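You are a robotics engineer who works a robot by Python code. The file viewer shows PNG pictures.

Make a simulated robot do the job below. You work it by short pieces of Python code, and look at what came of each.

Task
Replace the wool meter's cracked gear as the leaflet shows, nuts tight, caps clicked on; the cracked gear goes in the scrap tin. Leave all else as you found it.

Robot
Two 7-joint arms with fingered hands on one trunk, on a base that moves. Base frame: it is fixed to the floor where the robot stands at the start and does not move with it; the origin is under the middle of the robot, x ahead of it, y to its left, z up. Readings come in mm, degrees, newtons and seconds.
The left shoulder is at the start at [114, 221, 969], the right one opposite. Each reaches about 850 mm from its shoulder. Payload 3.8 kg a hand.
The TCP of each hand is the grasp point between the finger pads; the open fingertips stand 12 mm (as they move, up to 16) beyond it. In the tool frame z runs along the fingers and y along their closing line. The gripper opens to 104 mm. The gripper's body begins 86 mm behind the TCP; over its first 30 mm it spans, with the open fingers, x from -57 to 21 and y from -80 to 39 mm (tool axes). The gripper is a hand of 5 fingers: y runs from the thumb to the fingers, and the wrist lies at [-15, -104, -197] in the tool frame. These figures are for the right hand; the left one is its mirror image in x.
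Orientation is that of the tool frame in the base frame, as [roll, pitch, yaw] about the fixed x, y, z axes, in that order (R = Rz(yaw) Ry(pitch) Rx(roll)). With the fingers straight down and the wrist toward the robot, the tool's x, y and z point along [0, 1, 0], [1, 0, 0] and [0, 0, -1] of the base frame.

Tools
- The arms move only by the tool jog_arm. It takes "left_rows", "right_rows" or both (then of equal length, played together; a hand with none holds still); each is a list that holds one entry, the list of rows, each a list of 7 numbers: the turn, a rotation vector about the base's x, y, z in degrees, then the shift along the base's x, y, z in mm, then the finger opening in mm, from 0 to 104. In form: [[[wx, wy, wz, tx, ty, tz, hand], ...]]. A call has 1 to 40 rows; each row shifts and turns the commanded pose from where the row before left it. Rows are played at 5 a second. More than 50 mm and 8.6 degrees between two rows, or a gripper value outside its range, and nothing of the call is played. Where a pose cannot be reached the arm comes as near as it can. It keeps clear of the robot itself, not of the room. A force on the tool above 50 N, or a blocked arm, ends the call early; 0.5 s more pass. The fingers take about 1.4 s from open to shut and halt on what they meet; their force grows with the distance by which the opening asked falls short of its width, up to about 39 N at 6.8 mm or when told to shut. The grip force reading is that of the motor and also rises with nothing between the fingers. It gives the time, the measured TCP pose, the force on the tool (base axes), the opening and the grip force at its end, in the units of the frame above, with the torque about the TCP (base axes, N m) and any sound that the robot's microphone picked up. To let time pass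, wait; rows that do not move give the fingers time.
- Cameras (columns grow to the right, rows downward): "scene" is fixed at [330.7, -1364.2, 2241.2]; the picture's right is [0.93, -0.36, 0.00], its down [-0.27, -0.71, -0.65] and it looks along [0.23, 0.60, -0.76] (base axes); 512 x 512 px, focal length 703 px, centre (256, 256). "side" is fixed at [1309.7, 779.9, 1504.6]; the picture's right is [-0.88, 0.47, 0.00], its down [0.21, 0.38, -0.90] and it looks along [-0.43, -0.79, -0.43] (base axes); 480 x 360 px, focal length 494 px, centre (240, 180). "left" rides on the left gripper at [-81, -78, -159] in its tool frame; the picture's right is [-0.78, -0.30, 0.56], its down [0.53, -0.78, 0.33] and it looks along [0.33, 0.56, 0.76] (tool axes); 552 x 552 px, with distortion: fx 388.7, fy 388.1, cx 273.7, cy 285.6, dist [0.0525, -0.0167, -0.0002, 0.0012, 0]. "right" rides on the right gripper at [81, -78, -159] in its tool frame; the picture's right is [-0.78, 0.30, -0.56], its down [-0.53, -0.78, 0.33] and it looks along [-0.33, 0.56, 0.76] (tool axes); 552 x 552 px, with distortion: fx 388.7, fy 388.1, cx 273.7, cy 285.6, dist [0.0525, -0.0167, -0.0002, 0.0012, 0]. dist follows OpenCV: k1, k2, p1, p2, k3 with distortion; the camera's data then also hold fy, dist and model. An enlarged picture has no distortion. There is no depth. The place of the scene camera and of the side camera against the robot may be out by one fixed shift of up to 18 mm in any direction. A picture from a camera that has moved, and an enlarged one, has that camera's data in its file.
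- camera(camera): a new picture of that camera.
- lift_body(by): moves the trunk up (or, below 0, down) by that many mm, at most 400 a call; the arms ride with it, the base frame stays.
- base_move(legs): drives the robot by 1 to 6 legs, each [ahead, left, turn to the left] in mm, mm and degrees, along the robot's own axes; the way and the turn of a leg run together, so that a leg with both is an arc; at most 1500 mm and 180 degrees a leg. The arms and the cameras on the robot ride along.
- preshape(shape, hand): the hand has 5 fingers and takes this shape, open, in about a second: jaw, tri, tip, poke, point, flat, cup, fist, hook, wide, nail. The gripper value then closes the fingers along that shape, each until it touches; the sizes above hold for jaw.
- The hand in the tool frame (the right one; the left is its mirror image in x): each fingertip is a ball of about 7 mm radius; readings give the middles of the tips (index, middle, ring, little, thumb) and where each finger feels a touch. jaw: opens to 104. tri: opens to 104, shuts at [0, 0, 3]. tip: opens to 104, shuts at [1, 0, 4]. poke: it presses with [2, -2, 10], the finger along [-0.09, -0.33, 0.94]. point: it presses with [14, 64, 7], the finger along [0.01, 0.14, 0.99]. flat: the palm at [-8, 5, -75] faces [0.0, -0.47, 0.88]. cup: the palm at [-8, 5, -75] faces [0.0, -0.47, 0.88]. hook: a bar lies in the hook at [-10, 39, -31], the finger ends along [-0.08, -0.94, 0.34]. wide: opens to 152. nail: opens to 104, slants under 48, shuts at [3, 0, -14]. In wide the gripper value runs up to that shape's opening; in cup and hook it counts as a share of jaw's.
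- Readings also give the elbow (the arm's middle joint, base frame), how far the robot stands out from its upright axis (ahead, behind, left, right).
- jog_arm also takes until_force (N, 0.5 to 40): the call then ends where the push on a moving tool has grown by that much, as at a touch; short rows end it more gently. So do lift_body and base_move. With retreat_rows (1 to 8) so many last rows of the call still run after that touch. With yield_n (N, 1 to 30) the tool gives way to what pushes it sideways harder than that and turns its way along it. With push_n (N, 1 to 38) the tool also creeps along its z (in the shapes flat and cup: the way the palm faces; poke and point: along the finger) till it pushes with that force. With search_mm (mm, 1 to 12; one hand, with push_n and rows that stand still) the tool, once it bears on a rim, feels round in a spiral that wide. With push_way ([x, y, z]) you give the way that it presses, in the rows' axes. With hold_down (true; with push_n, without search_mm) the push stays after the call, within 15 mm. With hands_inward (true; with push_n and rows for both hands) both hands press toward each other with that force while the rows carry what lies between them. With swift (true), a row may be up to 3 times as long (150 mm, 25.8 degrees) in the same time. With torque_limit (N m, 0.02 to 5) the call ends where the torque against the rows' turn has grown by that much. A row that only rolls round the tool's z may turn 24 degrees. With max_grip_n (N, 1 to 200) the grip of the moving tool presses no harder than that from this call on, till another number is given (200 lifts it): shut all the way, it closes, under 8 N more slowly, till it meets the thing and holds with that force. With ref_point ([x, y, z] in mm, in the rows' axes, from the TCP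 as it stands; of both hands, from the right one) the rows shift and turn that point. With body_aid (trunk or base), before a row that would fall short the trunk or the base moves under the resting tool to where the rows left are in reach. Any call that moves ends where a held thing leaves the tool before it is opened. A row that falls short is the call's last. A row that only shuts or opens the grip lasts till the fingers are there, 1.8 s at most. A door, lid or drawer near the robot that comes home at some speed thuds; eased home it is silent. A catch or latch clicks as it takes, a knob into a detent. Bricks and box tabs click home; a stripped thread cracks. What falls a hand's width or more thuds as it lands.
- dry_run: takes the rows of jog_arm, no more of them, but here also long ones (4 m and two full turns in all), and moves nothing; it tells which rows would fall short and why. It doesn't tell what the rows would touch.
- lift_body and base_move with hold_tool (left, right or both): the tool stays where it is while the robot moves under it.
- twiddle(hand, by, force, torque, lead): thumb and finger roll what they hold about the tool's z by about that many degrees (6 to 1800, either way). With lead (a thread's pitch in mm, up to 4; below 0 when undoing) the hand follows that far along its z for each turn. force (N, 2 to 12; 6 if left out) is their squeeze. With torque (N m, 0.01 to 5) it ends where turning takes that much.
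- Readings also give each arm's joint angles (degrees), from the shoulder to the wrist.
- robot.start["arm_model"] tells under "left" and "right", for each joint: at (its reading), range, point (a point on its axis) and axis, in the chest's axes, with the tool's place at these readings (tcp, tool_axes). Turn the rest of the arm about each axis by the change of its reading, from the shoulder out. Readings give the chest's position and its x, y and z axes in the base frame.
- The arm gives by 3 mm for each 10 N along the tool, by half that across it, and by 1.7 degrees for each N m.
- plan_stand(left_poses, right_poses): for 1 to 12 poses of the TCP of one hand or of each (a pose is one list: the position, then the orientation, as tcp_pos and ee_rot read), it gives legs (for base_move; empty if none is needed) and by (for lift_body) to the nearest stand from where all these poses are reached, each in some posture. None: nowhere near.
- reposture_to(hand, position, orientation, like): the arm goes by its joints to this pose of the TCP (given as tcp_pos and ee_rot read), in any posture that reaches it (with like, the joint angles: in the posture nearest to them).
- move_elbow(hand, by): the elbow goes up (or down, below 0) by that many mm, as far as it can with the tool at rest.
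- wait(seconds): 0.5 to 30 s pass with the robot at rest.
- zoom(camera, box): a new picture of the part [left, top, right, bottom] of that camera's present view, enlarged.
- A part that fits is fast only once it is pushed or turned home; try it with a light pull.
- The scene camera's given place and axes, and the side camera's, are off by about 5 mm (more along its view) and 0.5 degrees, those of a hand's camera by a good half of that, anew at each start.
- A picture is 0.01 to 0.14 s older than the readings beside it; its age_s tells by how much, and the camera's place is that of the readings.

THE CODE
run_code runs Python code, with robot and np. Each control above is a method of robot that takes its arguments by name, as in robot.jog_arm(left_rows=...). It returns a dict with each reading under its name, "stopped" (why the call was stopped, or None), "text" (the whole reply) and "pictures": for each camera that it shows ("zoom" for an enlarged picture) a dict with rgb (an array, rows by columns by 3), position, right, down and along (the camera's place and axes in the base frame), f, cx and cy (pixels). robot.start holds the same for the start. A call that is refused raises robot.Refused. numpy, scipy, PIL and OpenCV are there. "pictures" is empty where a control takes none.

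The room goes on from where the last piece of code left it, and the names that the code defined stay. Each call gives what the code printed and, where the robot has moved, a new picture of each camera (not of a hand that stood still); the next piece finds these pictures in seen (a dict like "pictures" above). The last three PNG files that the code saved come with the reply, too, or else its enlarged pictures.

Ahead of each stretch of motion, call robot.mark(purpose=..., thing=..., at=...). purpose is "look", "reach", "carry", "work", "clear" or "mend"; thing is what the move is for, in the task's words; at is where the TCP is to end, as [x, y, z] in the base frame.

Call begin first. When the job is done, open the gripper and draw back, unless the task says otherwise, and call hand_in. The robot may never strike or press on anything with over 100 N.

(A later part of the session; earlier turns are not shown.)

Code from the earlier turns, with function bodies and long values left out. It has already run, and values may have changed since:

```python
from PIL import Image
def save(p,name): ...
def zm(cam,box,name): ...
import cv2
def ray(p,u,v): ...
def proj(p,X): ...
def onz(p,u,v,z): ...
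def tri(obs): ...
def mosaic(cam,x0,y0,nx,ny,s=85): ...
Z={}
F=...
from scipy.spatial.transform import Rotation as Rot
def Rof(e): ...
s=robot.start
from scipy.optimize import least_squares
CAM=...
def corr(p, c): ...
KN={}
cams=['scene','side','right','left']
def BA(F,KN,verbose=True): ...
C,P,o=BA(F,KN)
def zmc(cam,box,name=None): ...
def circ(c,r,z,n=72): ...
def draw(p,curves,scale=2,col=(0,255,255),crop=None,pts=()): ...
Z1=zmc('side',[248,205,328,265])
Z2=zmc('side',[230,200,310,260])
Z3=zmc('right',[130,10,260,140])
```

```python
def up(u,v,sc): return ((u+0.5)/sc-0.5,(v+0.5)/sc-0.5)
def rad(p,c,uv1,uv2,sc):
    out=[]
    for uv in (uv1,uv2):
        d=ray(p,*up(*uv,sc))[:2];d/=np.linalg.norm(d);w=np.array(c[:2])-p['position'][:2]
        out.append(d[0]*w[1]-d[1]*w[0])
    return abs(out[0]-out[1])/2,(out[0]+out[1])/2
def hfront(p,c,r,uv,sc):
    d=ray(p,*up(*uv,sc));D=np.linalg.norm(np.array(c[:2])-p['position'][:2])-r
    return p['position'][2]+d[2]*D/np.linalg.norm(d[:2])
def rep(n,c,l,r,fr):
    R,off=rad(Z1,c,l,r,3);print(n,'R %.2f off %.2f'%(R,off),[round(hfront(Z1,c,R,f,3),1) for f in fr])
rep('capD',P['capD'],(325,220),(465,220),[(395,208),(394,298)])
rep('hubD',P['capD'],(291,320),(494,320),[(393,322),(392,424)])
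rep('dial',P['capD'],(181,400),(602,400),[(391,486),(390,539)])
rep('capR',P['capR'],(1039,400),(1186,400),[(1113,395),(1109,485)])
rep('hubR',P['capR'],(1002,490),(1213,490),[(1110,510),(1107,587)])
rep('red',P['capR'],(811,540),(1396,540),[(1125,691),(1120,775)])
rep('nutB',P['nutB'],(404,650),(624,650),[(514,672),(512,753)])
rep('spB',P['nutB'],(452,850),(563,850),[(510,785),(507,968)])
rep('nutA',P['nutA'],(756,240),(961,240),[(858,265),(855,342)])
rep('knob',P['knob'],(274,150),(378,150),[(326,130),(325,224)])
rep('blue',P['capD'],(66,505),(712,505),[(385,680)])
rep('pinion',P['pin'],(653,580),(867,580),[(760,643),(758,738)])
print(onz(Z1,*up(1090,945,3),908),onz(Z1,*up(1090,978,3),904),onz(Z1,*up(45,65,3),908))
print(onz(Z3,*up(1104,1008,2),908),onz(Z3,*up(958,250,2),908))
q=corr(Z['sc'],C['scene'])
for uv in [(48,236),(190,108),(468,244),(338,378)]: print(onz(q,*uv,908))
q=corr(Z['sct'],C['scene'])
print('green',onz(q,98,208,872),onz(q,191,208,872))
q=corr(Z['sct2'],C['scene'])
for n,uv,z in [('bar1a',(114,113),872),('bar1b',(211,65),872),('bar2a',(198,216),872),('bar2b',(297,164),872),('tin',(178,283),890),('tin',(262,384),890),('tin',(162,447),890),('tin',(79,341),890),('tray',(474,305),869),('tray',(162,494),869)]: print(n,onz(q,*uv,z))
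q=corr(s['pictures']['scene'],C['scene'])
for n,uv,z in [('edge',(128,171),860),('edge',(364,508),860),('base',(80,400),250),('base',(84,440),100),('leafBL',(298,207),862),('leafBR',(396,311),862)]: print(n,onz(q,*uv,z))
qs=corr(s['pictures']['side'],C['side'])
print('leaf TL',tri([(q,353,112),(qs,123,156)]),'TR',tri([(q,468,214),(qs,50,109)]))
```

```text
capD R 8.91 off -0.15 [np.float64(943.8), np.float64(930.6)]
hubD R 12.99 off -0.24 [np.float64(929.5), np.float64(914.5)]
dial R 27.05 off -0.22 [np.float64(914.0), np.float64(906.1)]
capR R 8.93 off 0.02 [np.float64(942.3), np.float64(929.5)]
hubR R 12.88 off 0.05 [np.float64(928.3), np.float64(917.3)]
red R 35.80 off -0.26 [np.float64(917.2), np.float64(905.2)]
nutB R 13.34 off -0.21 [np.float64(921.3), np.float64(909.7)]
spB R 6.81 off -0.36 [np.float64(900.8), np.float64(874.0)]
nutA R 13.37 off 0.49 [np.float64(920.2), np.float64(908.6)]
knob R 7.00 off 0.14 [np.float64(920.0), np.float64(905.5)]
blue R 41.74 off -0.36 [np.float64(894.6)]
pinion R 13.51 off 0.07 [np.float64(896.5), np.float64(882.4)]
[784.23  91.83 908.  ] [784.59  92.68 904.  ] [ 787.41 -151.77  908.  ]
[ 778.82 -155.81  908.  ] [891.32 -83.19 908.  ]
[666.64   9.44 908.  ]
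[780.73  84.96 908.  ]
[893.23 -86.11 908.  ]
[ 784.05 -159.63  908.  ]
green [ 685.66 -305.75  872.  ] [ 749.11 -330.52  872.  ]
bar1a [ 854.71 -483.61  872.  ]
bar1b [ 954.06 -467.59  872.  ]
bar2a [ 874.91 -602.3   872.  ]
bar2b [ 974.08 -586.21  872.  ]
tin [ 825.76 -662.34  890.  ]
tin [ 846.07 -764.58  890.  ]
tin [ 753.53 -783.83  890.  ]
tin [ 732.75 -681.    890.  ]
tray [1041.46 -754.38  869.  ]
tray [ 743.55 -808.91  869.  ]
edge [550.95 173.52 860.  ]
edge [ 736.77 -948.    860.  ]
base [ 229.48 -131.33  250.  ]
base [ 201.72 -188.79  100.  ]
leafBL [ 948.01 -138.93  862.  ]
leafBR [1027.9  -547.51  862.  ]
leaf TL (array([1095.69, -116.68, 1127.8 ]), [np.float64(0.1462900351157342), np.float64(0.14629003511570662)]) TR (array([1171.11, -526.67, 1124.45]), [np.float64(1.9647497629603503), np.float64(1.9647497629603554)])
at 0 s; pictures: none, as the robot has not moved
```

```python
AM=robot.start['arm_model']
def fk(h,q):
    m=AM[h];R=np.eye(3);t=np.zeros(3);pts=[]
    for i in range(7):
        a=np.array(m['axis'][i]);a=a/np.linalg.norm(a);p=np.array(m['point'][i])
        pts.append(R@p+t)
        Ri=Rot.from_rotvec(a*np.radians(q[i]-m['at'][i])).as_matrix()
        t=t+R@(p-Ri@p);R=R@Ri
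    return R@np.array(m['tcp'])+t,R@np.array(m['tool_axes']).T,pts
def ik(h,pos,Rt,cp,cR,q0=None):
    m=AM[h];lo,hi=np.array(m['range']).T;mid=(lo+hi)/2
    p=cR.T@(np.array(pos)-cp);Rc=cR.T@Rt
    def f(q):
        t,R,_=fk(h,q)
        return np.r_[(t-p),Rot.from_matrix(R@Rc.T).as_rotvec()*300,((q-mid)/(hi-lo)*2)**3*1.0]
    q0=np.clip(m['at'] if q0 is None else q0,lo+1,hi-1)
    o=least_squares(f,q0,bounds=(lo,hi),max_nfev=60)
    return o.x,np.linalg.norm(o.fun[:6]),cp+cR@fk(h,o.x)[2][3]
def Rd(yaw): return Rof([180,0,yaw])
poses={'capR':([739,30,940],99),'nutA':([725,-46,918],99),'nutC':([831,-107,918],99),'knob':([770,-105,918],167),'peg1':([913,-251,875],99),'green':([717,-317,885],99),'plate':([880,-594,890],142),'tin':([790,-723,900],80)}
for bx,by,hd,lift,pit in [(200,-150,0,250,10),(230,-120,0,300,8),(230,-120,0,200,15)]:
    Rb=Rot.from_euler('z',hd,degrees=True).as_matrix()
    cp=np.array([bx,by,0])+Rb@np.array([50,0,985+lift]);cR=Rb@Rot.from_euler('y',pit,degrees=True).as_matrix()
    print(bx,by,hd,lift)
    for n,(p,y) in poses.items():
        q,e,el=ik('right',p,Rd(y),cp,cR,[60,40,-30,90,60,-60,30]);print('  ',n,np.round(q),round(e,1),np.round(el))
print(robot.plan_stand(right_poses=[list(map(float,p))+[180,0,y] for p,y in poses.values()])['text'])
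```

```text
200 -150 0 250
   capR [ 79.  -4. -84.  79.  33. -82.  74.] 0.0 [ 561. -321. 1129.]
   nutA [ 72.  11. -80.  96.  27. -85.  72.] 0.0 [ 548. -397. 1093.]
   nutC [ 65.  11. -63.  81.  25. -76.  50.] 0.0 [ 536. -401. 1073.]
   knob [ 69.  21. -66.  81.  77. -63. -28.] 0.0 [ 538. -451. 1095.]
   peg1 [ 65.  21. -57.  66.  35. -59.  31.] 0.0 [ 530. -451. 1080.]
   green [ 47.  57. -58. 121.  32. -66.  53.] 0.0 [ 409. -604. 1095.]
   plate [ 80.  33. -40.  11.  86. -74. -87.] 13.2 [ 536. -515. 1163.]
   tin [ 33.  64. -17.  70.  66. -52.  -1.] 0.0 [ 368. -630. 1115.]
230 -120 0 300
   capR [ 63.   2. -79.  88.  19. -85.  71.] 0.0 [ 562. -321. 1115.]
   nutA [ 50.  14. -71. 102.  12. -85.  64.] 0.0 [ 522. -387. 1072.]
   nutC [ 54.  17. -62.  88.  19. -73.  50.] 0.0 [ 534. -401. 1089.]
   knob [ 57.  27. -63.  88.  72. -61. -30.] 0.0 [ 535. -450. 1113.]
   peg1 [ 56.  27. -58.  72.  33. -54.  33.] 0.0 [ 531. -450. 1109.]
   green [ 32.  62. -54. 121.  25. -57.  54.] 0.0 [ 399. -588. 1142.]
   plate [ 72.  36. -43.  11.  94. -71. -93.] 16.6 [ 551. -498. 1191.]
   tin [ 23.  62. -10.  64.  69. -47. -11.] 0.0 [ 384. -595. 1148.]
230 -120 0 200
   capR [103.   3. -95.  94.  51. -81.  86.] 0.0 [ 611. -328. 1164.]
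   nutA [ 96.  18. -91. 109.  43. -84.  84.] 0.0 [ 601. -405. 1128.]
   nutC [ 81.  22. -71.  95.  37. -80.  58.] 0.0 [ 578. -426. 1068.]
   knob [ 80.  31. -68.  94.  82. -65. -22.] 0.0 [ 562. -469. 1072.]
   peg1 [ 67.  29. -51.  82.  37. -68.  31.] 0.0 [ 541. -463. 1027.]
   green [ 50.  68. -50. 131.  40. -68.  52.] 0.0 [ 409. -604. 1081.]
   plate [ 85.  41. -39.  20.  87. -82. -82.] 0.0 [ 546. -518. 1118.]
   tin [ 29.  69.  -3.  74.  70. -59.  -5.] 0.0 [ 374. -612. 1078.]
legs: [[300.0, -225.0, 0.0]]
by: 0.0
at 0 s; pictures: scene, side
```

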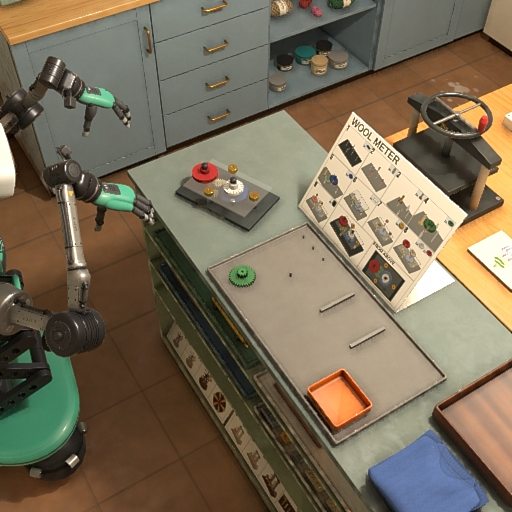

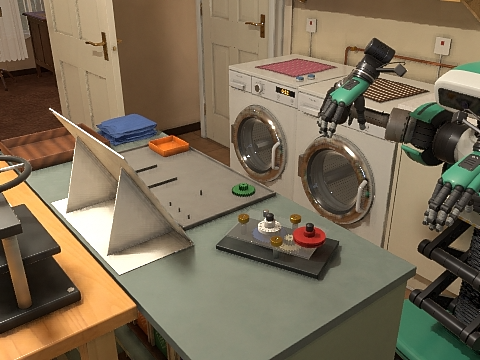

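```python
for bx,by,hd,lift,pit in [(270,-160,5,250,10),(270,-150,0,250,10),(280,-180,9,250,10)]:
    Rb=Rot.from_euler('z',hd,degrees=True).as_matrix()
    cp=np.array([bx,by,0])+Rb@np.array([50,0,985+lift]);cR=Rb@Rot.from_euler('y',pit,degrees=True).as_matrix()
    print(bx,by,hd,lift)
    for n,(p,y) in poses.items():
        q,e,el=ik('right',p,Rd(y),cp,cR,[60,40,-30,90,60,-60,30]);print('  ',n,np.round(q),round(e,1),np.round(el))
p=zmc('scene',[0,260,240,500])
cur=[np.array([[x,-400,0],[x,300,0]]) for x in (200,300,400,500,600,700)]+[np.array([[200,y,0],[700,y,0]]) for y in (-400,-300,-200,-100,0,100,200)]
Image.fromarray(draw(p,cur,2)).save('a.png')
```

```text
270 -160 5 250
   capR [ 83.   2. -90.  95.  36. -90.  89.] 0.0 [ 655. -330. 1142.]
   nutA [ 73.  17. -86. 111.  27. -93.  85.] 0.0 [ 639. -406. 1098.]
   nutC [ 64.  24. -69. 102.  25. -84.  64.] 0.0 [ 616. -444. 1071.]
   knob [ 61.  33. -62. 104.  68. -64. -14.] 0.0 [ 597. -493. 1075.]
   peg1 [ 54.  37. -54.  93.  30. -67.  43.] 0.0 [ 576. -511. 1061.]
   green [ 36.  72. -56. 138.  24. -66.  67.] 0.0 [ 465. -636. 1133.]
   plate [ 43.  60. -25.  61.  96. -71. -67.] 0.0 [ 508. -608. 1112.]
   tin [ -8.  53.  32.  90.  58. -61.  -4.] 0.0 [ 373. -618. 1067.]
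270 -150 0 250
   capR [ 83.  -2. -91.  92.  36. -88.  86.] 0.0 [ 637. -330. 1144.]
   nutA [ 68.  12. -83. 108.  23. -93.  79.] 0.0 [ 609. -404. 1077.]
   nutC [ 65.  19. -71.  98.  26. -82.  61.] 0.0 [ 600. -437. 1073.]
   knob [ 64.  28. -66.  99.  70. -63. -17.] 0.0 [ 585. -486. 1079.]
   peg1 [ 55.  29. -53.  88.  29. -67.  38.] 0.0 [ 559. -492. 1051.]
   green [ 42.  66. -61. 134.  26. -67.  62.] 0.0 [ 447. -628. 1117.]
   plate [ 56.  53. -35.  53.  95. -73. -70.] 0.0 [ 512. -594. 1114.]
   tin [ -1.  66.  14.  86.  66. -53.   1.] 0.0 [ 365. -640. 1112.]
280 -180 9 250
   capR [ 86.   3. -93.  96.  39. -90.  94.] 0.1 [ 681. -327. 1157.]
   nutA [ 67.  17. -82. 112.  23. -98.  85.] 0.0 [ 653. -403. 1076.]
   nutC [ 64.  26. -70. 105.  25. -86.  68.] 0.0 [ 643. -453. 1075.]
   knob [ 58.  36. -61. 108.  64. -64.  -9.] 0.0 [ 620. -505. 1072.]
   peg1 [ 51.  41. -53.  99.  29. -69.  48.] 0.0 [ 596. -530. 1063.]
   green [ 30.  75. -53. 142.  20. -68.  73.] 0.0 [ 496. -649. 1141.]
   plate [ 25.  67. -13.  71. 100. -67. -63.] 0.0 [ 503. -638. 1119.]
   tin [-16.  46.  43.  97.  55. -64.  -5.] 0.0 [ 375. -617. 1051.]
at 0 s; pictures: a.png
```

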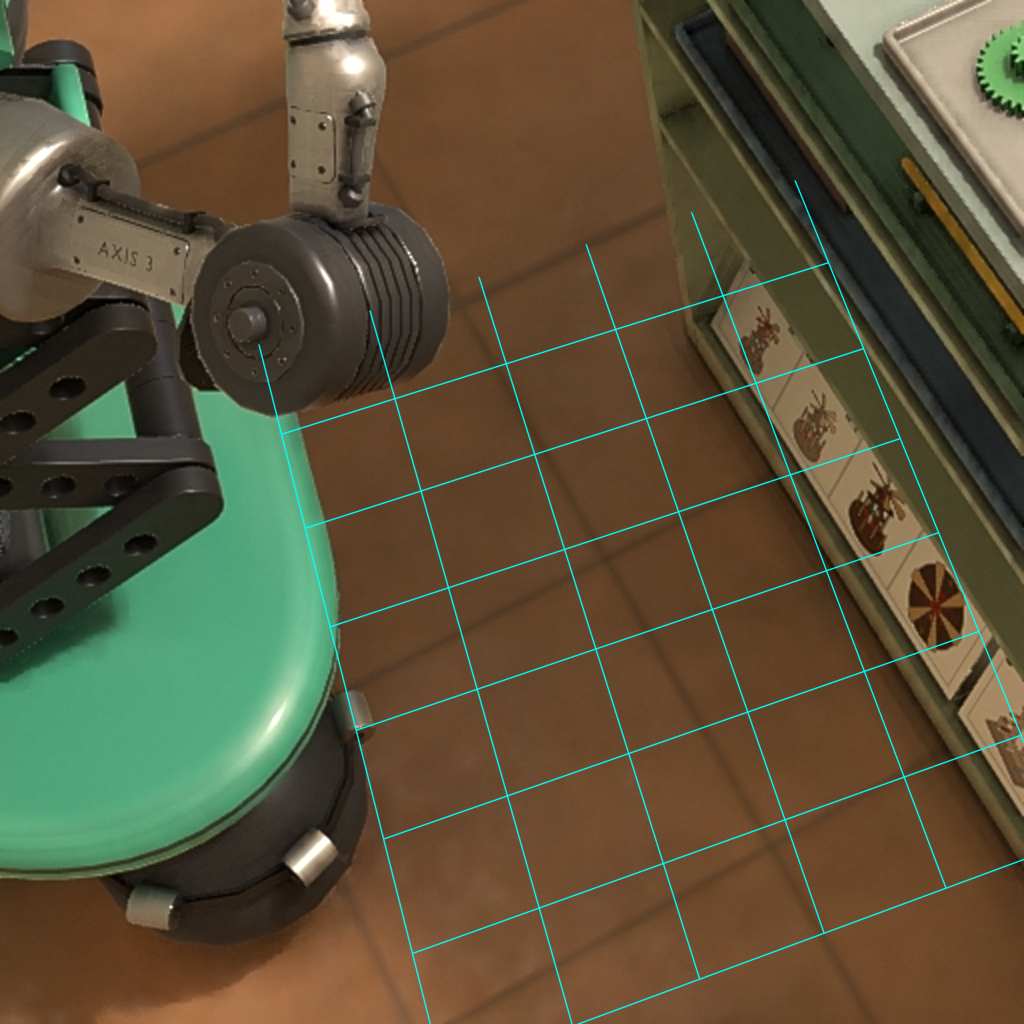

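```python
robot.mark(purpose='reach',thing='cap on the red wheel',at=[739,30,937])
r=robot.lift_body(by=260,hold_tool='both')
print(r['text'])
```

```text
t: 4.6
left_tcp_pos: [519.1, 209.7, 996.9]
left_ee_rot: [-179.9, 0.0, 90.0]
left_ft_force: [-0.3, -0.4, 0.6]
left_torque: [0.02, -0.04, 0.0]
left_finger_gap: 103.6
left_grasp_force: 0.0
left_shape: jaw
left_fingertips: [[-5.8, 58.0, 3.6], [10.9, 59.0, 4.0], [28.3, 60.3, -0.1], [42.8, 56.6, -19.6], [-0.4, -58.7, 2.3]]
left_joint angles: [54.5, 56.0, -57.4, 111.2, 43.1, -72.5, 50.8]
left_elbow: [175.2, 449.8, 1165.0]
right_tcp_pos: [468.4, -192.7, 1045.2]
right_ee_rot: [-179.9, 0.0, 90.0]
right_ft_force: [0.2, -0.3, 0.3]
right_torque: [-0.01, 0.01, 0.0]
right_finger_gap: 103.5
right_grasp_force: 0.1
right_shape: jaw
right_fingertips: [[6.7, 58.1, 2.8], [-11.4, 59.4, 4.2], [-28.1, 58.6, 0.1], [-42.7, 56.8, -18.9], [0.0, -59.1, 1.9]]
right_joint angles: [75.0, 64.5, -75.1, 124.2, 51.4, -74.7, 62.0]
right_elbow: [173.3, -473.0, 1225.0]
trunk travel left (down, up): [-335.0, 121.0]
robot x, y, heading: [0.9, 1.3, -0.1]
stands out: [596.0, 316.0, 526.0, 542.0]
chest position: [-18.2, 0.0, 1264.6]
chest axes: [[0.9992, 0.0, -0.0398], [0.0, 1.0, 0.0], [0.0398, 0.0, 0.9992]]
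at 5 s; pictures: scene, side
```

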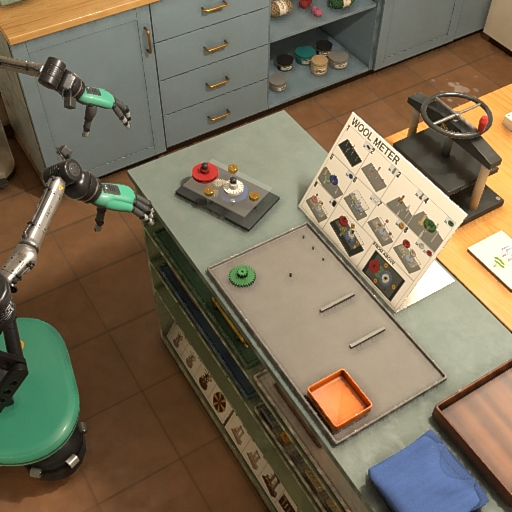

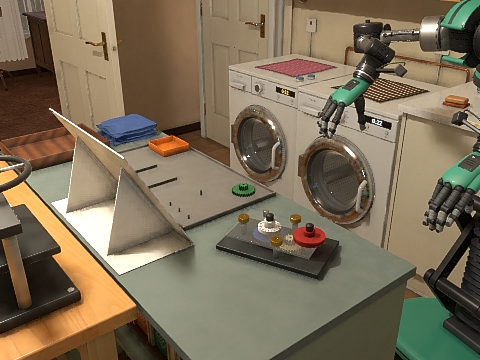

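```python
c0=np.array(r['chest position']);cR0=np.array(r['chest axes']).T
poses['plate']=([855,-575,890],142)
for bx,by,hd in [(300,-170,5),(320,-180,9),(300,-150,0)]:
    Rb=Rot.from_euler('z',hd,degrees=True).as_matrix()
    cp=np.array([bx,by,0])+Rb@c0;cR=Rb@cR0
    print(bx,by,hd,'left tcp',np.array([bx,by,0])+Rb@np.array(r['left_tcp_pos']),'right',np.array([bx,by,0])+Rb@np.array(r['right_tcp_pos']))
    for n,(p,y) in poses.items():
        q,e,el=ik('right',p,Rd(y),cp,cR,[60,40,-30,90,60,-60,30]);print('  ',n,np.round(q),round(e,1),np.round(el))
    for p,y in [([700,220,960],20),([680,230,980],40)]:
        q,e,el=ik('left',p,Rd(y),cp,cR,[60,40,-30,90,60,-60,30]);print('   L',np.round(q),round(e,1),np.round(el))
q=corr(seen['scene'],C['scene'])
for z in (150,200,250): print(z,[onz(q,*uv,z)[:2] for uv in [(79,400),(73,365),(60,330),(70,440),(86,425)]])
```

```text
300 -170 5 left tcp [798.85  84.14 996.9 ] right [ 783.41 -321.14 1045.2 ]
   capR [ 62.  -2. -81.  83.  23. -87.  76.] 0.0 [ 590. -326. 1122.]
   nutA [ 63.  13. -86. 100.  25. -86.  82.] 0.0 [ 598. -405. 1123.]
   nutC [ 53.  17. -66.  89.  21. -77.  58.] 0.0 [ 575. -428. 1091.]
   knob [ 55.  28. -66.  90.  69. -59. -21.] 0.0 [ 572. -480. 1107.]
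   peg1 [ 49.  29. -57.  78.  29. -60.  40.] 0.0 [ 557. -489. 1092.]
   green [ 30.  62. -58. 127.  21. -65.  63.] 0.0 [ 448. -627. 1130.]
   plate [ 35.  54. -25.  60.  92. -68. -66.] 0.0 [ 481. -607. 1126.]
   tin [ 17.  89. -42.  83.  83. -27.  15.] 0.0 [ 394. -676. 1245.]
   L [ 29.  71. -31.  92. 108. -73. -70.] 0.0 [ 350.  329. 1178.]
   L [ 22.  90. -34. 104. 116. -51. -54.] 0.0 [ 306.  346. 1256.]
320 -180 9 left tcp [799.9  108.32 996.9 ] right [ 812.78 -297.05 1045.2 ]
   capR [ 64.   1. -84.  87.  25. -89.  83.] 0.0 [ 628. -330. 1128.]
   nutA [ 48.  13. -74. 104.  12. -93.  75.] 0.0 [ 594. -401. 1067.]
   nutC [ 52.  22. -67.  95.  20. -81.  64.] 0.0 [ 607. -442. 1089.]
   knob [ 49.  32. -61.  98.  64. -61. -15.] 0.0 [ 595. -494. 1095.]
   peg1 [ 45.  36. -56.  87.  27. -63.  47.] 0.0 [ 580. -515. 1090.]
   green [ 22.  67. -55. 133.  17. -67.  69.] 0.0 [ 478. -641. 1141.]
   plate [ 18.  64. -17.  72.  99. -62. -62.] 0.0 [ 479. -641. 1141.]
   tin [ 23. 101. -60.  91.  84. -16.  24.] 0.0 [ 425. -682. 1296.]
   L [ 36.  69. -38.  91. 108. -74. -71.] 0.0 [ 350.  319. 1177.]
   L [ 10.  81. -16. 104. 108. -59. -52.] 0.0 [ 297.  331. 1213.]
300 -150 0 left tcp [819.1  59.7 996.9] right [ 768.4 -342.7 1045.2]
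   capR [ 69.  -3. -88.  83.  30. -82.  79.] 0.0 [ 588. -326. 1148.]
   nutA [ 66.  12. -90.  99.  27. -82.  81.] 0.0 [ 583. -403. 1134.]
   nutC [ 53.  14. -67.  86.  22. -75.  55.] 0.0 [ 555. -416. 1090.]
   knob [ 55.  24. -66.  87.  71. -61. -26.] 0.0 [ 551. -463. 1105.]
   peg1 [ 51.  24. -58.  73.  31. -58.  35.] 0.0 [ 541. -467. 1093.]
   green [ 33.  59. -59. 124.  24. -63.  57.] 0.0 [ 421. -610. 1124.]
   plate [ 48.  47. -34.  48.  91. -71. -72.] 0.0 [ 490. -574. 1134.]
   tin [ 15.  71. -20.  74.  72. -42.   2.] 0.0 [ 372. -644. 1167.]
   L [ 10.  82. -19.  99. 115. -64. -70.] 0.0 [ 356.  359. 1217.]
   L [ 59.  98. -74. 111. 118. -45. -53.] 0.0 [ 314.  364. 1278.]
150 [array([220.61, -68.58]), array([230.1 ,  72.87]), array([216.96, 234.46]), array([ 163.41, -199.78]), array([ 222.44, -166.72])]
200 [array([223.57, -99.38]), array([232.83,  38.69]), array([220.  , 196.42]), array([ 167.74, -227.44]), array([ 225.36, -195.17])]
250 [array([ 226.53, -130.18]), array([235.57,   4.51]), array([223.05, 158.38]), array([ 172.06, -255.11]), array([ 228.27, -223.63])]
at 5 s; pictures: none, as the robot has not moved
```

```python
# an arc: the way is given along the robot's own axes while it turns
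a=np.radians(2.5);d=np.array([300,-166.])
leg=[float(d[0]*np.cos(a)+d[1]*np.sin(a)),float(-d[0]*np.sin(a)+d[1]*np.cos(a)),5.0]
r=robot.base_move(legs=[leg])
print(r['text'])
```

```text
t: 7.9
left_tcp_pos: [801.6, 86.1, 997.3]
left_ee_rot: [-179.9, 0.0, 94.8]
left_ft_force: [-1.0, -0.5, 0.0]
left_torque: [-0.01, 0.02, 0.02]
left_finger_gap: 103.6
left_grasp_force: 0.0
left_shape: jaw
left_fingertips: [[-5.8, 58.0, 3.6], [10.9, 59.0, 4.0], [28.3, 60.3, -0.1], [42.8, 56.6, -19.6], [-0.4, -58.7, 2.3]]
left_joint angles: [54.5, 56.0, -57.3, 111.3, 43.2, -72.6, 50.8]
left_elbow: [440.6, 296.9, 1163.1]
right_tcp_pos: [784.8, -319.3, 1045.5]
right_ee_rot: [-179.9, 0.0, 94.6]
right_ft_force: [0.5, 1.2, 0.1]
right_torque: [-0.05, -0.03, 0.04]
right_finger_gap: 103.5
right_grasp_force: 0.2
right_shape: jaw
right_fingertips: [[6.7, 58.1, 2.8], [-11.4, 59.4, 4.2], [-28.1, 58.6, 0.1], [-42.7, 56.8, -18.9], [0.0, -59.1, 1.9]]
right_joint angles: [75.1, 64.5, -75.0, 124.3, 51.4, -74.8, 62.0]
right_elbow: [508.2, -621.7, 1226.5]
trunk travel left (down, up): [-336.0, 120.0]
robot x, y, heading: [302.0, -164.5, 4.7]
stands out: [596.0, 366.0, 526.0, 542.0]
chest position: [283.4, -167.3, 1265.2]
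chest axes: [[0.9958, 0.0818, -0.0405], [-0.0819, 0.9966, 0.0004], [0.0404, 0.0029, 0.9992]]
at 8 s; pictures: scene, right, left, side
```

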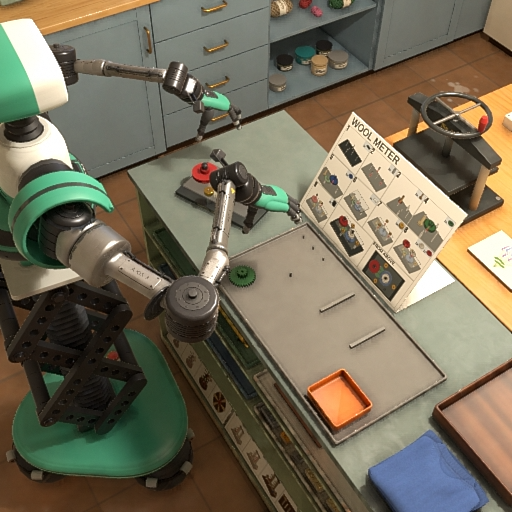

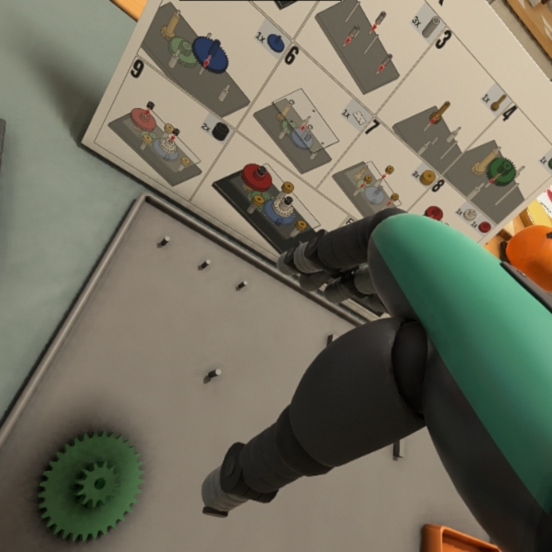

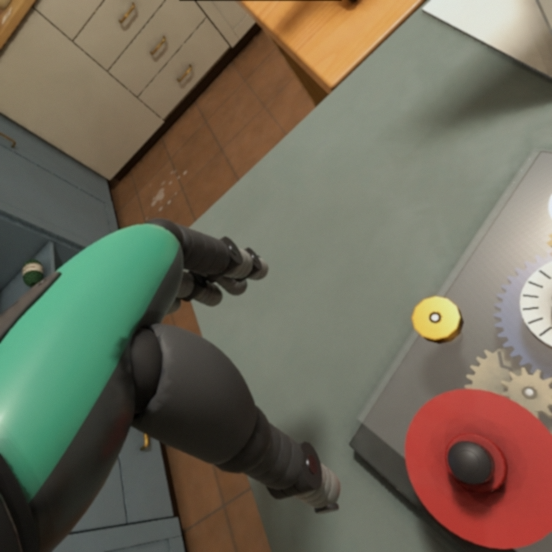

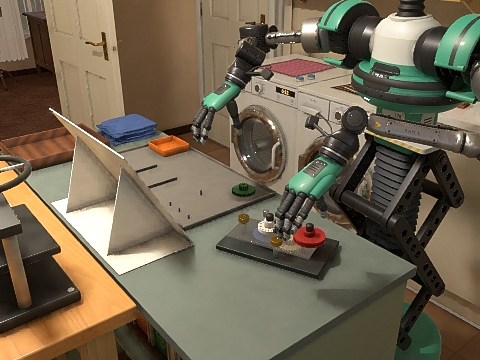

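```python
def zr(key,cam,box,name=None,sc=1):
    p=robot.zoom(camera=cam,box=[int(round(b)) for b in box])['pictures']['zoom'];Z[key]=p;CAM[key]=cam
    if name: Image.fromarray(draw(p,[],sc)).save(name)
    return p
zr('r4','right',[130,180,340,390],'a.png',2)
zr('r5','right',[25,420,157,552],'b.png',2)
zr('l3','left',[330,270,552,492],'c.png',2)
for k,ns in [('r4',['peg1','peg2','peg3','peg4','tray1']),('r5',['green']),('l3',['nutB','pin','capR','c4'])]:
    print(k,[(n,np.round(proj(corr(Z[k],C[CAM[k]]),P[n])[0]*2).tolist()) for n in ns])
```

```text
r4 [('peg1', [195.0, 306.0]), ('peg2', [406.0, 425.0]), ('peg3', [601.0, 538.0]), ('peg4', [459.0, 999.0]), ('tray1', [83.0, 72.0])]
r5 [('green', [642.0, 519.0])]
l3 [('nutB', [533.0, 220.0]), ('pin', [991.0, 581.0]), ('capR', [701.0, 927.0]), ('c4', [114.0, 858.0])]
at 8 s; pictures: a.png, b.png, c.png
```

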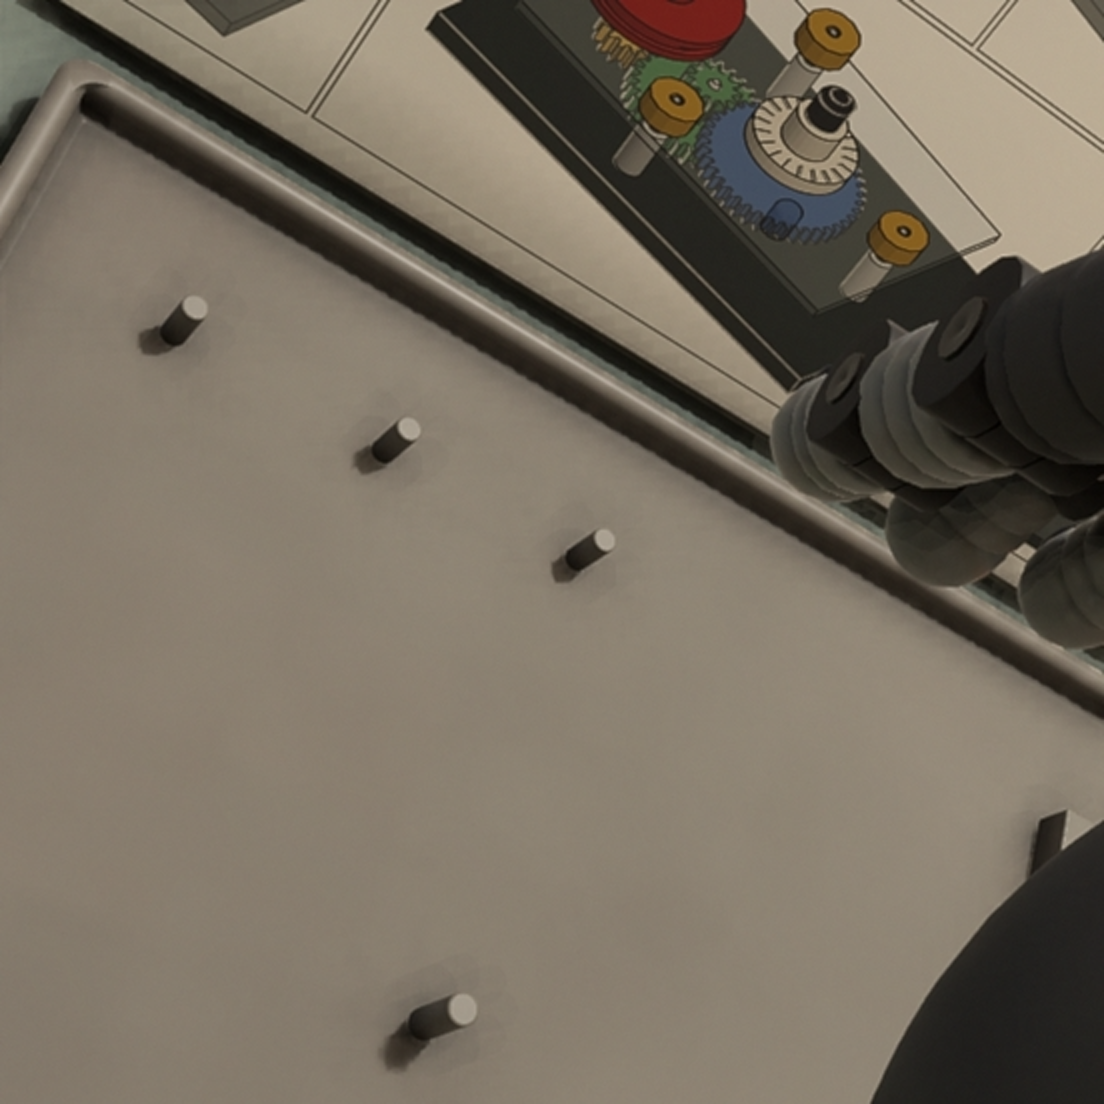

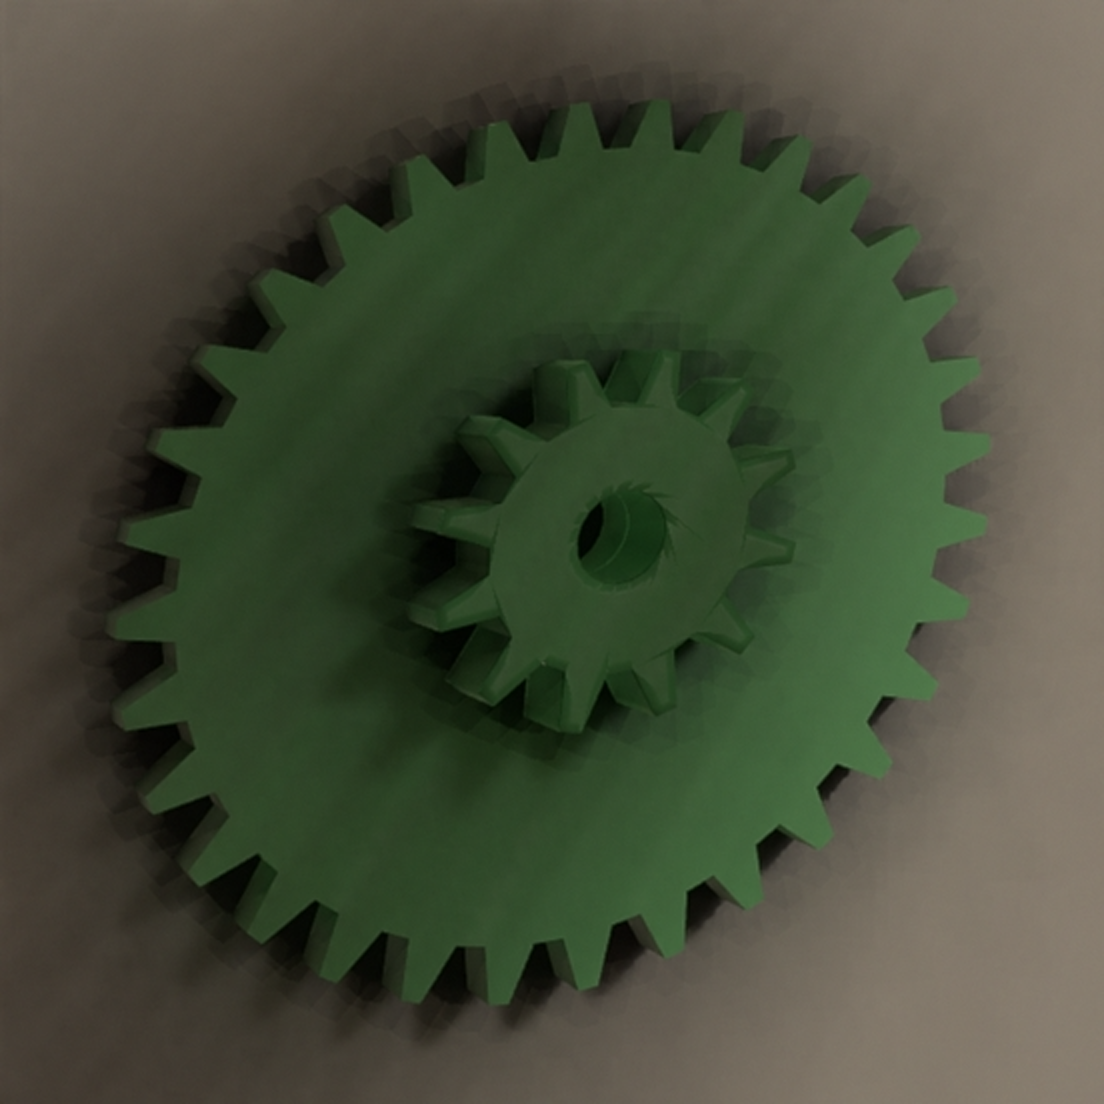

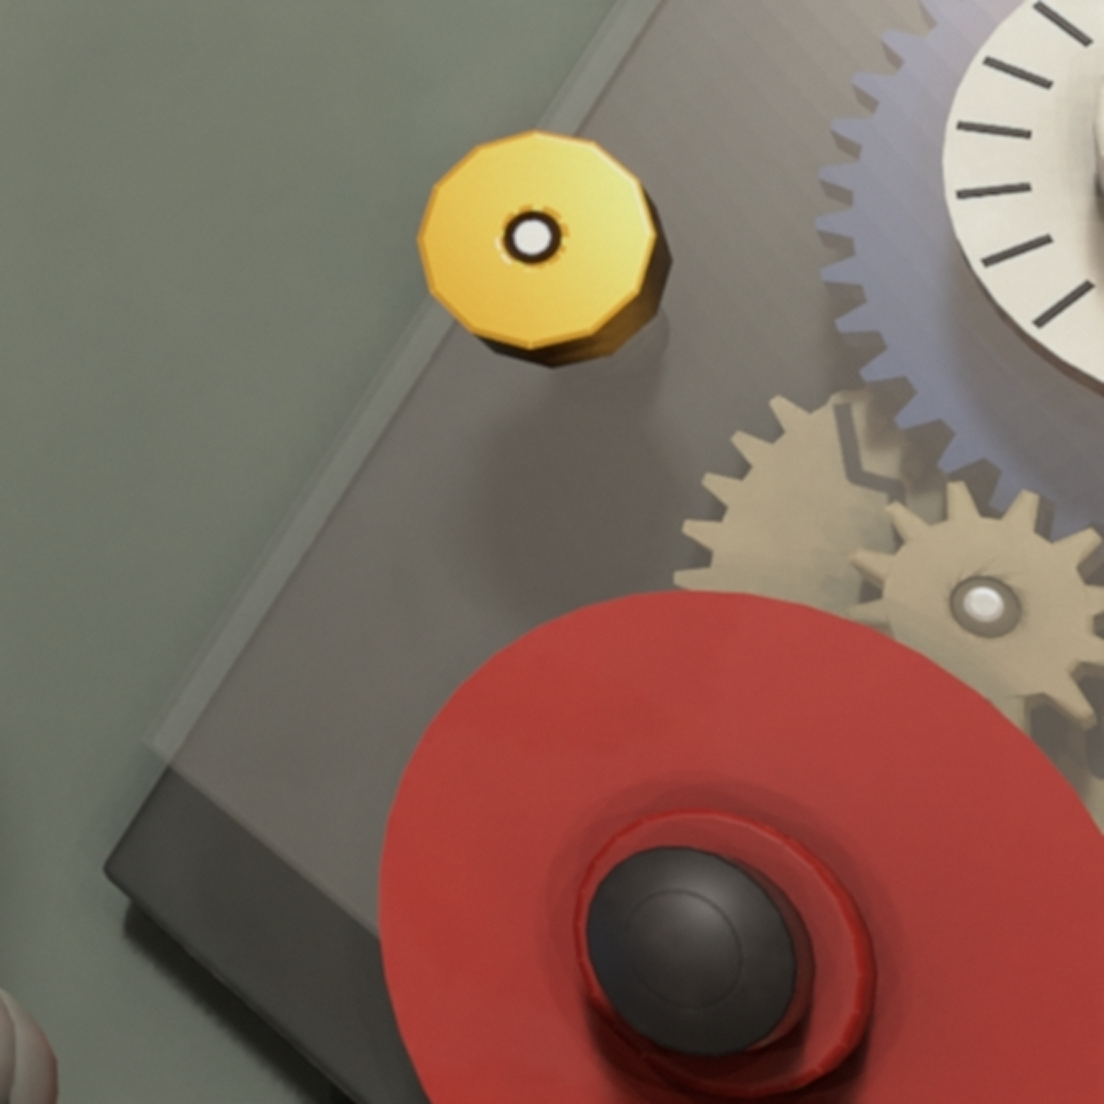

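```python
def U(u,v): return up(u,v,2)
F['peg1'].append(('r4',*U(194,307)));F['peg2'].append(('r4',*U(408,429)));F['peg3'].append(('r4',*U(603,540)));F['peg4'].append(('r4',*U(462,1009)))
F['green'].append(('r5',*U(621,536)));F['nutB'].append(('l3',*U(532,237)));F['pin'].append(('l3',*U(983,602)));F['c4'].append(('l3',*U(106,868)))
C,P,o=BA(F,KN);print(o.cost,C)
for n in P: print(n,P[n],[ (c,np.round(proj(corr(Z[c],C[CAM[c]]),P[n])[0]-[u,v],1).tolist()) for c,u,v in F[n]])
S={}
def upd(r):
    for k,v in r.items():
        if k not in('pictures','text'): S[k]=v
    return r
def brief(r,h='right'):
    upd(r)
    print('t',r.get('t'),'stop:',r['stopped'],'| pos',r.get(h+'_tcp_pos'),'rot',r.get(h+'_ee_rot'),'F',r.get(h+'_ft_force'),'T',r.get(h+'_torque'),'gap',r.get(h+'_finger_gap'),'grip',r.get(h+'_grasp_force'))
    known=('t:','left_','right_','trunk travel','robot x','stands out','chest ')
    for l in r['text'].split('\n'):
        if not l.startswith(known) or (l.startswith(h) and not any(l.startswith(h+'_'+k) for k in('tcp_pos','ee_rot','ft_force:','torque','finger_gap','grasp_force','shape','fingertips','joint','elbow'))): print('   ',l)
    return r
upd(r)
r=robot.preshape(shape='tip',hand='right');print(r['text']);upd(r)
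```

```text
26.437299691481044 {'scene': array([  0.26,   0.41,   0.17,   5.22, -10.67,  10.1 ]), 'side': array([-0.21, -0.37,  0.6 ,  0.78, -0.04, -8.23]), 'right': array([-0.06,  0.1 , -0.13, -1.76,  0.15,  3.51]), 'left': array([ 0.04,  0.08, -0.08,  1.76, -1.58, -3.83])}
nutA [724.15 -45.63 922.11] [('sc', [0.7, 0.0]), ('si', [-0.0, -0.7]), ('r', [-0.7, 0.2])]
nutB [814.61  15.55 921.65] [('sc', [-0.5, 0.6]), ('si', [0.3, -0.1]), ('l3', [-0.2, -0.3])]
nutC [ 830.17 -106.49  921.41] [('sc', [-0.1, 0.2]), ('si', [-0.4, -0.4]), ('r', [-0.4, -0.1])]
pin [763.88  -6.74 898.04] [('sc', [0.9, -0.6]), ('si', [0.2, -0.4]), ('r', [-1.8, 0.4]), ('l3', [0.2, -0.2])]
capD [792.65 -49.15 943.94] [('sc', [-0.2, -0.6]), ('si', [0.3, 0.7]), ('r', [0.7, 0.2])]
capR [738.42  30.39 943.88] [('sc', [-0.3, 1.3]), ('si', [0.2, 0.0]), ('l', [-0.5, -0.3])]
knob [ 769.43 -104.85  921.72] [('sc', [0.2, -0.7]), ('si', [0.3, 0.2]), ('r', [0.1, 0.5])]
c1 [650.25  29.41 871.88] [('sc', [0.1, -0.9]), ('si', [-0.3, 0.5]), ('r', [1.0, -3.5]), ('l', [1.4, 1.4])]
c2 [ 787.59 -175.74  872.88] [('sc', [0.4, -1.2]), ('r', [-0.1, 1.5])]
c3 [910.07 -94.71 873.13] [('sc', [0.4, 0.0]), ('si', [0.5, -0.0])]
c4 [772.63 112.33 873.63] [('sc', [-0.5, 0.1]), ('si', [-1.0, 0.2]), ('l', [-0.5, -0.2]), ('l3', [0.2, 0.2])]
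green [ 715.99 -315.44  889.05] [('sct', [-1.2, -0.4]), ('sit', [0.3, 0.9]), ('r5', [0.2, -0.0])]
peg1 [ 912.43 -250.56  877.13] [('sct', [-0.1, 0.1]), ('sit', [-0.1, 0.6]), ('r2', [0.3, -0.5]), ('r4', [-0.1, 0.4])]
peg2 [ 920.58 -294.67  876.41] [('sct', [0.5, 1.1]), ('sit', [0.4, -0.2]), ('r2', [0.6, -0.0]), ('r4', [-0.7, -0.4])]
peg3 [ 927.92 -339.06  876.6 ] [('sct', [0.2, 1.0]), ('sit', [0.7, 0.8]), ('r2', [0.7, -0.8]), ('r4', [-0.3, 0.2])]
peg4 [ 829.87 -356.49  880.82] [('sct', [-0.2, 0.4]), ('sit', [-0.2, -0.4]), ('r4', [-0.1, -0.2])]
bar1 [ 853.35 -481.54  874.86] [('sct', [-0.5, 0.0]), ('sit', [-0.8, -0.0])]
tray1 [ 942.48 -208.9   871.01] [('sct', [-0.0, -1.9]), ('sit', [-1.7, -1.3]), ('r2', [-0.7, 0.7])]
tray2 [ 646.02 -259.69  869.  ] [('sct', [-0.1, -0.0]), ('sit', [-0.1, 0.0])]
tab1 [548.53 176.   862.06] [('sch', [-1.4, 1.0]), ('l2', [-0.6, -0.7])]
lth [460.09 208.73 997.82] [('sch', [-0.5, -0.2]), ('sih', [-0.8, 0.8])]
rth [ 408.74 -192.31 1043.8 ] [('sch', [0.3, 0.2]), ('sih', [0.1, -0.3])]
lix [578.8  203.67 993.96] [('sch', [1.4, 1.0]), ('sih', [2.5, -1.0])]
t: 8.8
left_tcp_pos: [802.3, 86.5, 998.0]
left_ee_rot: [-180.0, 0.0, 94.8]
left_ft_force: [-0.7, 0.9, -0.2]
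left_torque: [-0.02, -0.02, -0.02]
left_finger_gap: 103.6
left_grasp_force: 0.2
left_shape: jaw
left_fingertips: [[-5.8, 58.0, 3.6], [10.9, 59.0, 4.0], [28.3, 60.3, -0.1], [42.8, 56.6, -19.6], [-0.4, -58.7, 2.3]]
left_joint angles: [54.5, 56.0, -57.3, 111.3, 43.2, -72.6, 50.8]
left_elbow: [440.6, 296.9, 1163.1]
right_tcp_pos: [782.0, -319.5, 1045.6]
right_ee_rot: [-180.0, 0.0, 94.6]
right_ft_force: [0.4, 0.3, 1.1]
right_torque: [-0.03, 0.04, -0.03]
right_finger_gap: 102.7
right_grasp_force: 0.1
right_shape: tip
right_fingertips: [[1.8, 58.0, 3.3], [-8.5, -3.9, -45.6], [-25.4, -7.0, -52.2], [-36.1, -9.7, -54.3], [0.0, -59.1, 1.9]]
right_joint angles: [75.1, 64.5, -75.0, 124.3, 51.4, -74.8, 62.0]
right_elbow: [505.1, -620.7, 1225.0]
trunk travel left (down, up): [-336.0, 120.0]
robot x, y, heading: [301.8, -164.4, 4.7]
stands out: [596.0, 365.0, 526.0, 542.0]
chest position: [281.1, -166.6, 1265.5]
chest axes: [[0.9959, 0.0818, -0.0397], [-0.0819, 0.9966, -0.0001], [0.0395, 0.0033, 0.9992]]
at 9 s; pictures: scene, side
```

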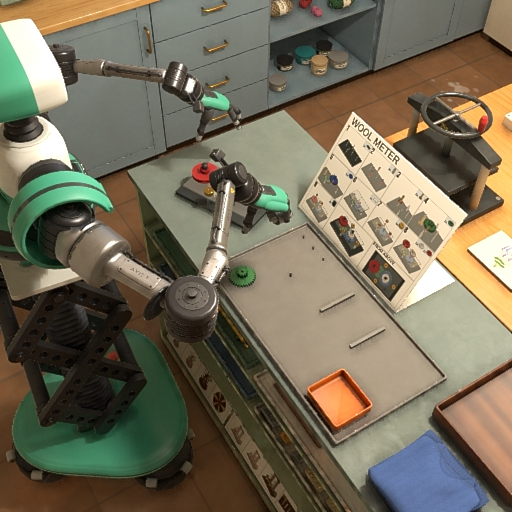

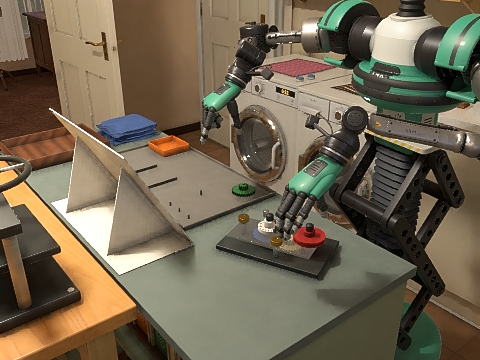

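```python
def cur(h='right'): return np.array(S[h+'_tcp_pos'],float),Rof(S[h+'_ee_rot'])
def curve(p0,wps,rad=40):
    pts=[np.array(p0,float)]+[np.array(w,float) for w in wps];out=[pts[0]]
    for i in range(1,len(pts)-1):
        a,b,c=pts[i-1],pts[i],pts[i+1];la=np.linalg.norm(b-a);lc=np.linalg.norm(c-b)
        if la<1e-6 or lc<1e-6: continue
        ra=min(rad,la*0.45);rc=min(rad,lc*0.45)
        A=b+(a-b)/la*ra;Cc=b+(c-b)/lc*rc
        for t in np.linspace(0,1,12): out.append((1-t)**2*A+2*t*(1-t)*b+t*t*Cc)
    out.append(pts[-1]);out=np.array(out)
    sl=np.r_[0,np.cumsum(np.linalg.norm(np.diff(out,axis=0),axis=1))]
    return out,sl
def mkrows(h,wps,R1=None,gap=None,g0=None,v=42,n=None,rad=40,turn=(0,1),gw=(0,1),start=None):
    p0,R0=cur(h) if start is None else start
    out,sl=curve(p0,wps,rad);L=sl[-1]
    w=np.zeros(3) if R1 is None else Rot.from_matrix(R1@R0.T).as_rotvec(degrees=True)
    if g0 is None: g0=G[h]
    if gap is None: gap=g0
    def prof(n):
        k=np.arange(n);vel=np.minimum(1,np.minimum((k+0.8)/3.0,(n-k-0.3)/3.5));return np.cumsum(vel)/vel.sum()
    def ramp(f,ab): return np.clip((f-ab[0])/(ab[1]-ab[0]),0,1)
    if n is None:
        n=1
        while True:
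            f=np.r_[0,prof(n)]
            if np.diff(f).max()*L<=v and np.diff(ramp(f,turn)).max()*np.linalg.norm(w)<=8.0: break
            n+=1
    f=np.r_[0,prof(n)]
    X=np.stack([np.interp(f*L,sl,out[:,i]) for i in range(3)],1)
    ft=ramp(f,turn);fg=ramp(f,gw)
    return [[*map(float,w*(ft[i+1]-ft[i])),*map(float,X[i+1]-X[i]),float(g0+(gap-g0)*fg[i+1])] for i in range(n)]
G={'left':104,'right':104}
def jog(rows,h='right',**k):
    r=robot.jog_arm(**{h+'_rows':[rows]},**k);G[h]=rows[-1][6];return brief(r,h)
def go(wps,yaw=None,gap=None,h='right',R=None,kw={},**k):
    if R is None and yaw is not None: R=Rd(yaw)
    return jog(mkrows(h,wps,R,gap,**k),h,**kw)
YAW=99
rr=mkrows('right',[[738.4,30.4,1010],[738.4,30.4,975]],Rd(YAW),44,v=36)
lr=mkrows('left',[[770,200,998],[720,240,965]],Rd(20),None,n=len(rr),turn=(0,0.95))
print(len(rr),np.abs(np.array(lr)).max(0))
print(robot.dry_run(left_rows=[lr],right_rows=[rr])['text'])
```

```text
14 [  0.     0.     6.99  11.49  15.95   7.57 104.  ]
every row is in reach
left fingertips at the last pose, as now bent (base frame): [[734.0, 183.0, 962.0], [750.0, 188.0, 961.0], [766.0, 193.0, 965.0], [779.0, 200.0, 984.0], [699.0, 295.0, 963.0]]
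right fingertips at the last pose, as now bent (base frame): [[797.0, 41.0, 973.0], [737.0, 21.0, 1022.0], [737.0, 5.0, 1028.0], [736.0, -6.0, 1032.0], [682.0, 21.0, 974.0]]
at 9 s; pictures: scene, side
```

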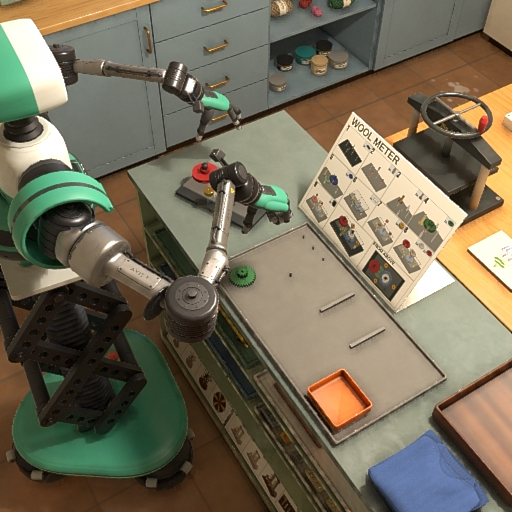

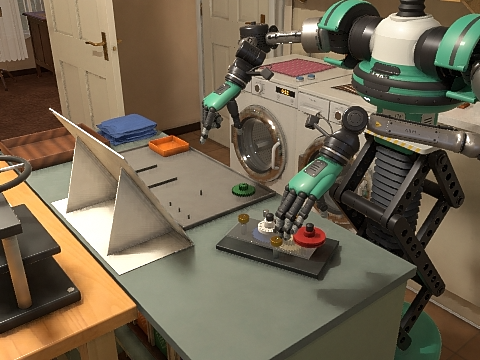

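```python
robot.mark(purpose='reach',thing='cap on the red wheel',at=[738.4,30.4,941])
r=robot.jog_arm(left_rows=[lr],right_rows=[rr]);G['right']=44;brief(r);brief(r,'left');print(S['right_fingertips'],S['right_joint angles'],S['chest position'])
def zat(key,cam,X,half_mm,name=None,sc=2):
    # enlarge round a point of the room
    p=robot.camera(camera=cam)['pictures'][cam];q=corr(p,C[cam]);uv=proj(q,X)[0]
    if 'dist' in p and p['dist'] is not None:
        x=(uv-[p['cx'],p['cy']])/p['f'];r2=x@x;uv=np.array([p['cx'],p['cy']])+x*p['f']*(1+0.0525*r2-0.0167*r2*r2)
    d=(np.array(X)-q['position'])@q['along'];H,W=p['rgb'].shape[:2];hw=min(half_mm*p['f']/d,W/2);hh=hw*H/W
    u=np.clip(uv[0],hw,W-hw);v=np.clip(uv[1],hh,H-hh)
    z=zr(key,cam,[u-hw,v-hh,u+hw,v+hh],name,sc);z['tcp']=cur('right');return corr(z,C[cam])
q=zat('r6','right',[760,10,935],75,'a.png');print([(n,np.round(proj(q,P[n])[0]*2).tolist()) for n in ['nutB','pin','capR','c4','capD']])
q=zat('l4','left',[775,-30,920],100,'b.png');print([(n,np.round(proj(q,P[n])[0]*2).tolist()) for n in ['nutA','nutB','nutC','pin','capR','c4','capD']])
```

```text
t 12.1 stop: None | pos [738.4, 30.6, 975.8] rot [-179.8, 0.0, 99.1] F [0.4, 0.1, 1.3] T [0.02, 0.0, 0.02] gap 42.8 grip 0.0
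    left joints allow a turn about the tool's z of: [110.0, -220.0]
    right joints allow a turn about the tool's z of: [50.0, -130.0]
t 12.1 stop: None | pos [721.1, 241.6, 964.5] rot [-179.8, 0.1, 20.1] F [0.1, -1.0, 0.4] T [0.04, 0.01, -0.01] gap 103.6 grip 0.1
    left joints allow a turn about the tool's z of: [110.0, -220.0]
    right joints allow a turn about the tool's z of: [50.0, -130.0]
[[0.1, 29.0, 4.1], [-9.1, -3.6, -46.8], [-24.4, -7.0, -55.4], [-35.3, -8.8, -60.5], [0.1, -30.0, 3.2]] [74.2, -0.3, -87.7, 86.3, 35.4, -85.9, 82.7] [282.1, -165.7, 1265.6]
[('nutB', [625.0, 275.0]), ('pin', [508.0, 643.0]), ('capR', [397.0, 583.0]), ('c4', [-119.0, 155.0]), ('capD', [958.0, 609.0])]
[('nutA', [787.0, 219.0]), ('nutB', [370.0, 718.0]), ('nutC', [344.0, 301.0]), ('pin', [675.0, 586.0]), ('capR', [647.0, 492.0]), ('c4', [720.0, 1227.0]), ('capD', [397.0, 315.0])]
at 12 s; pictures: scene, right, left, side, a.png, b.png
```

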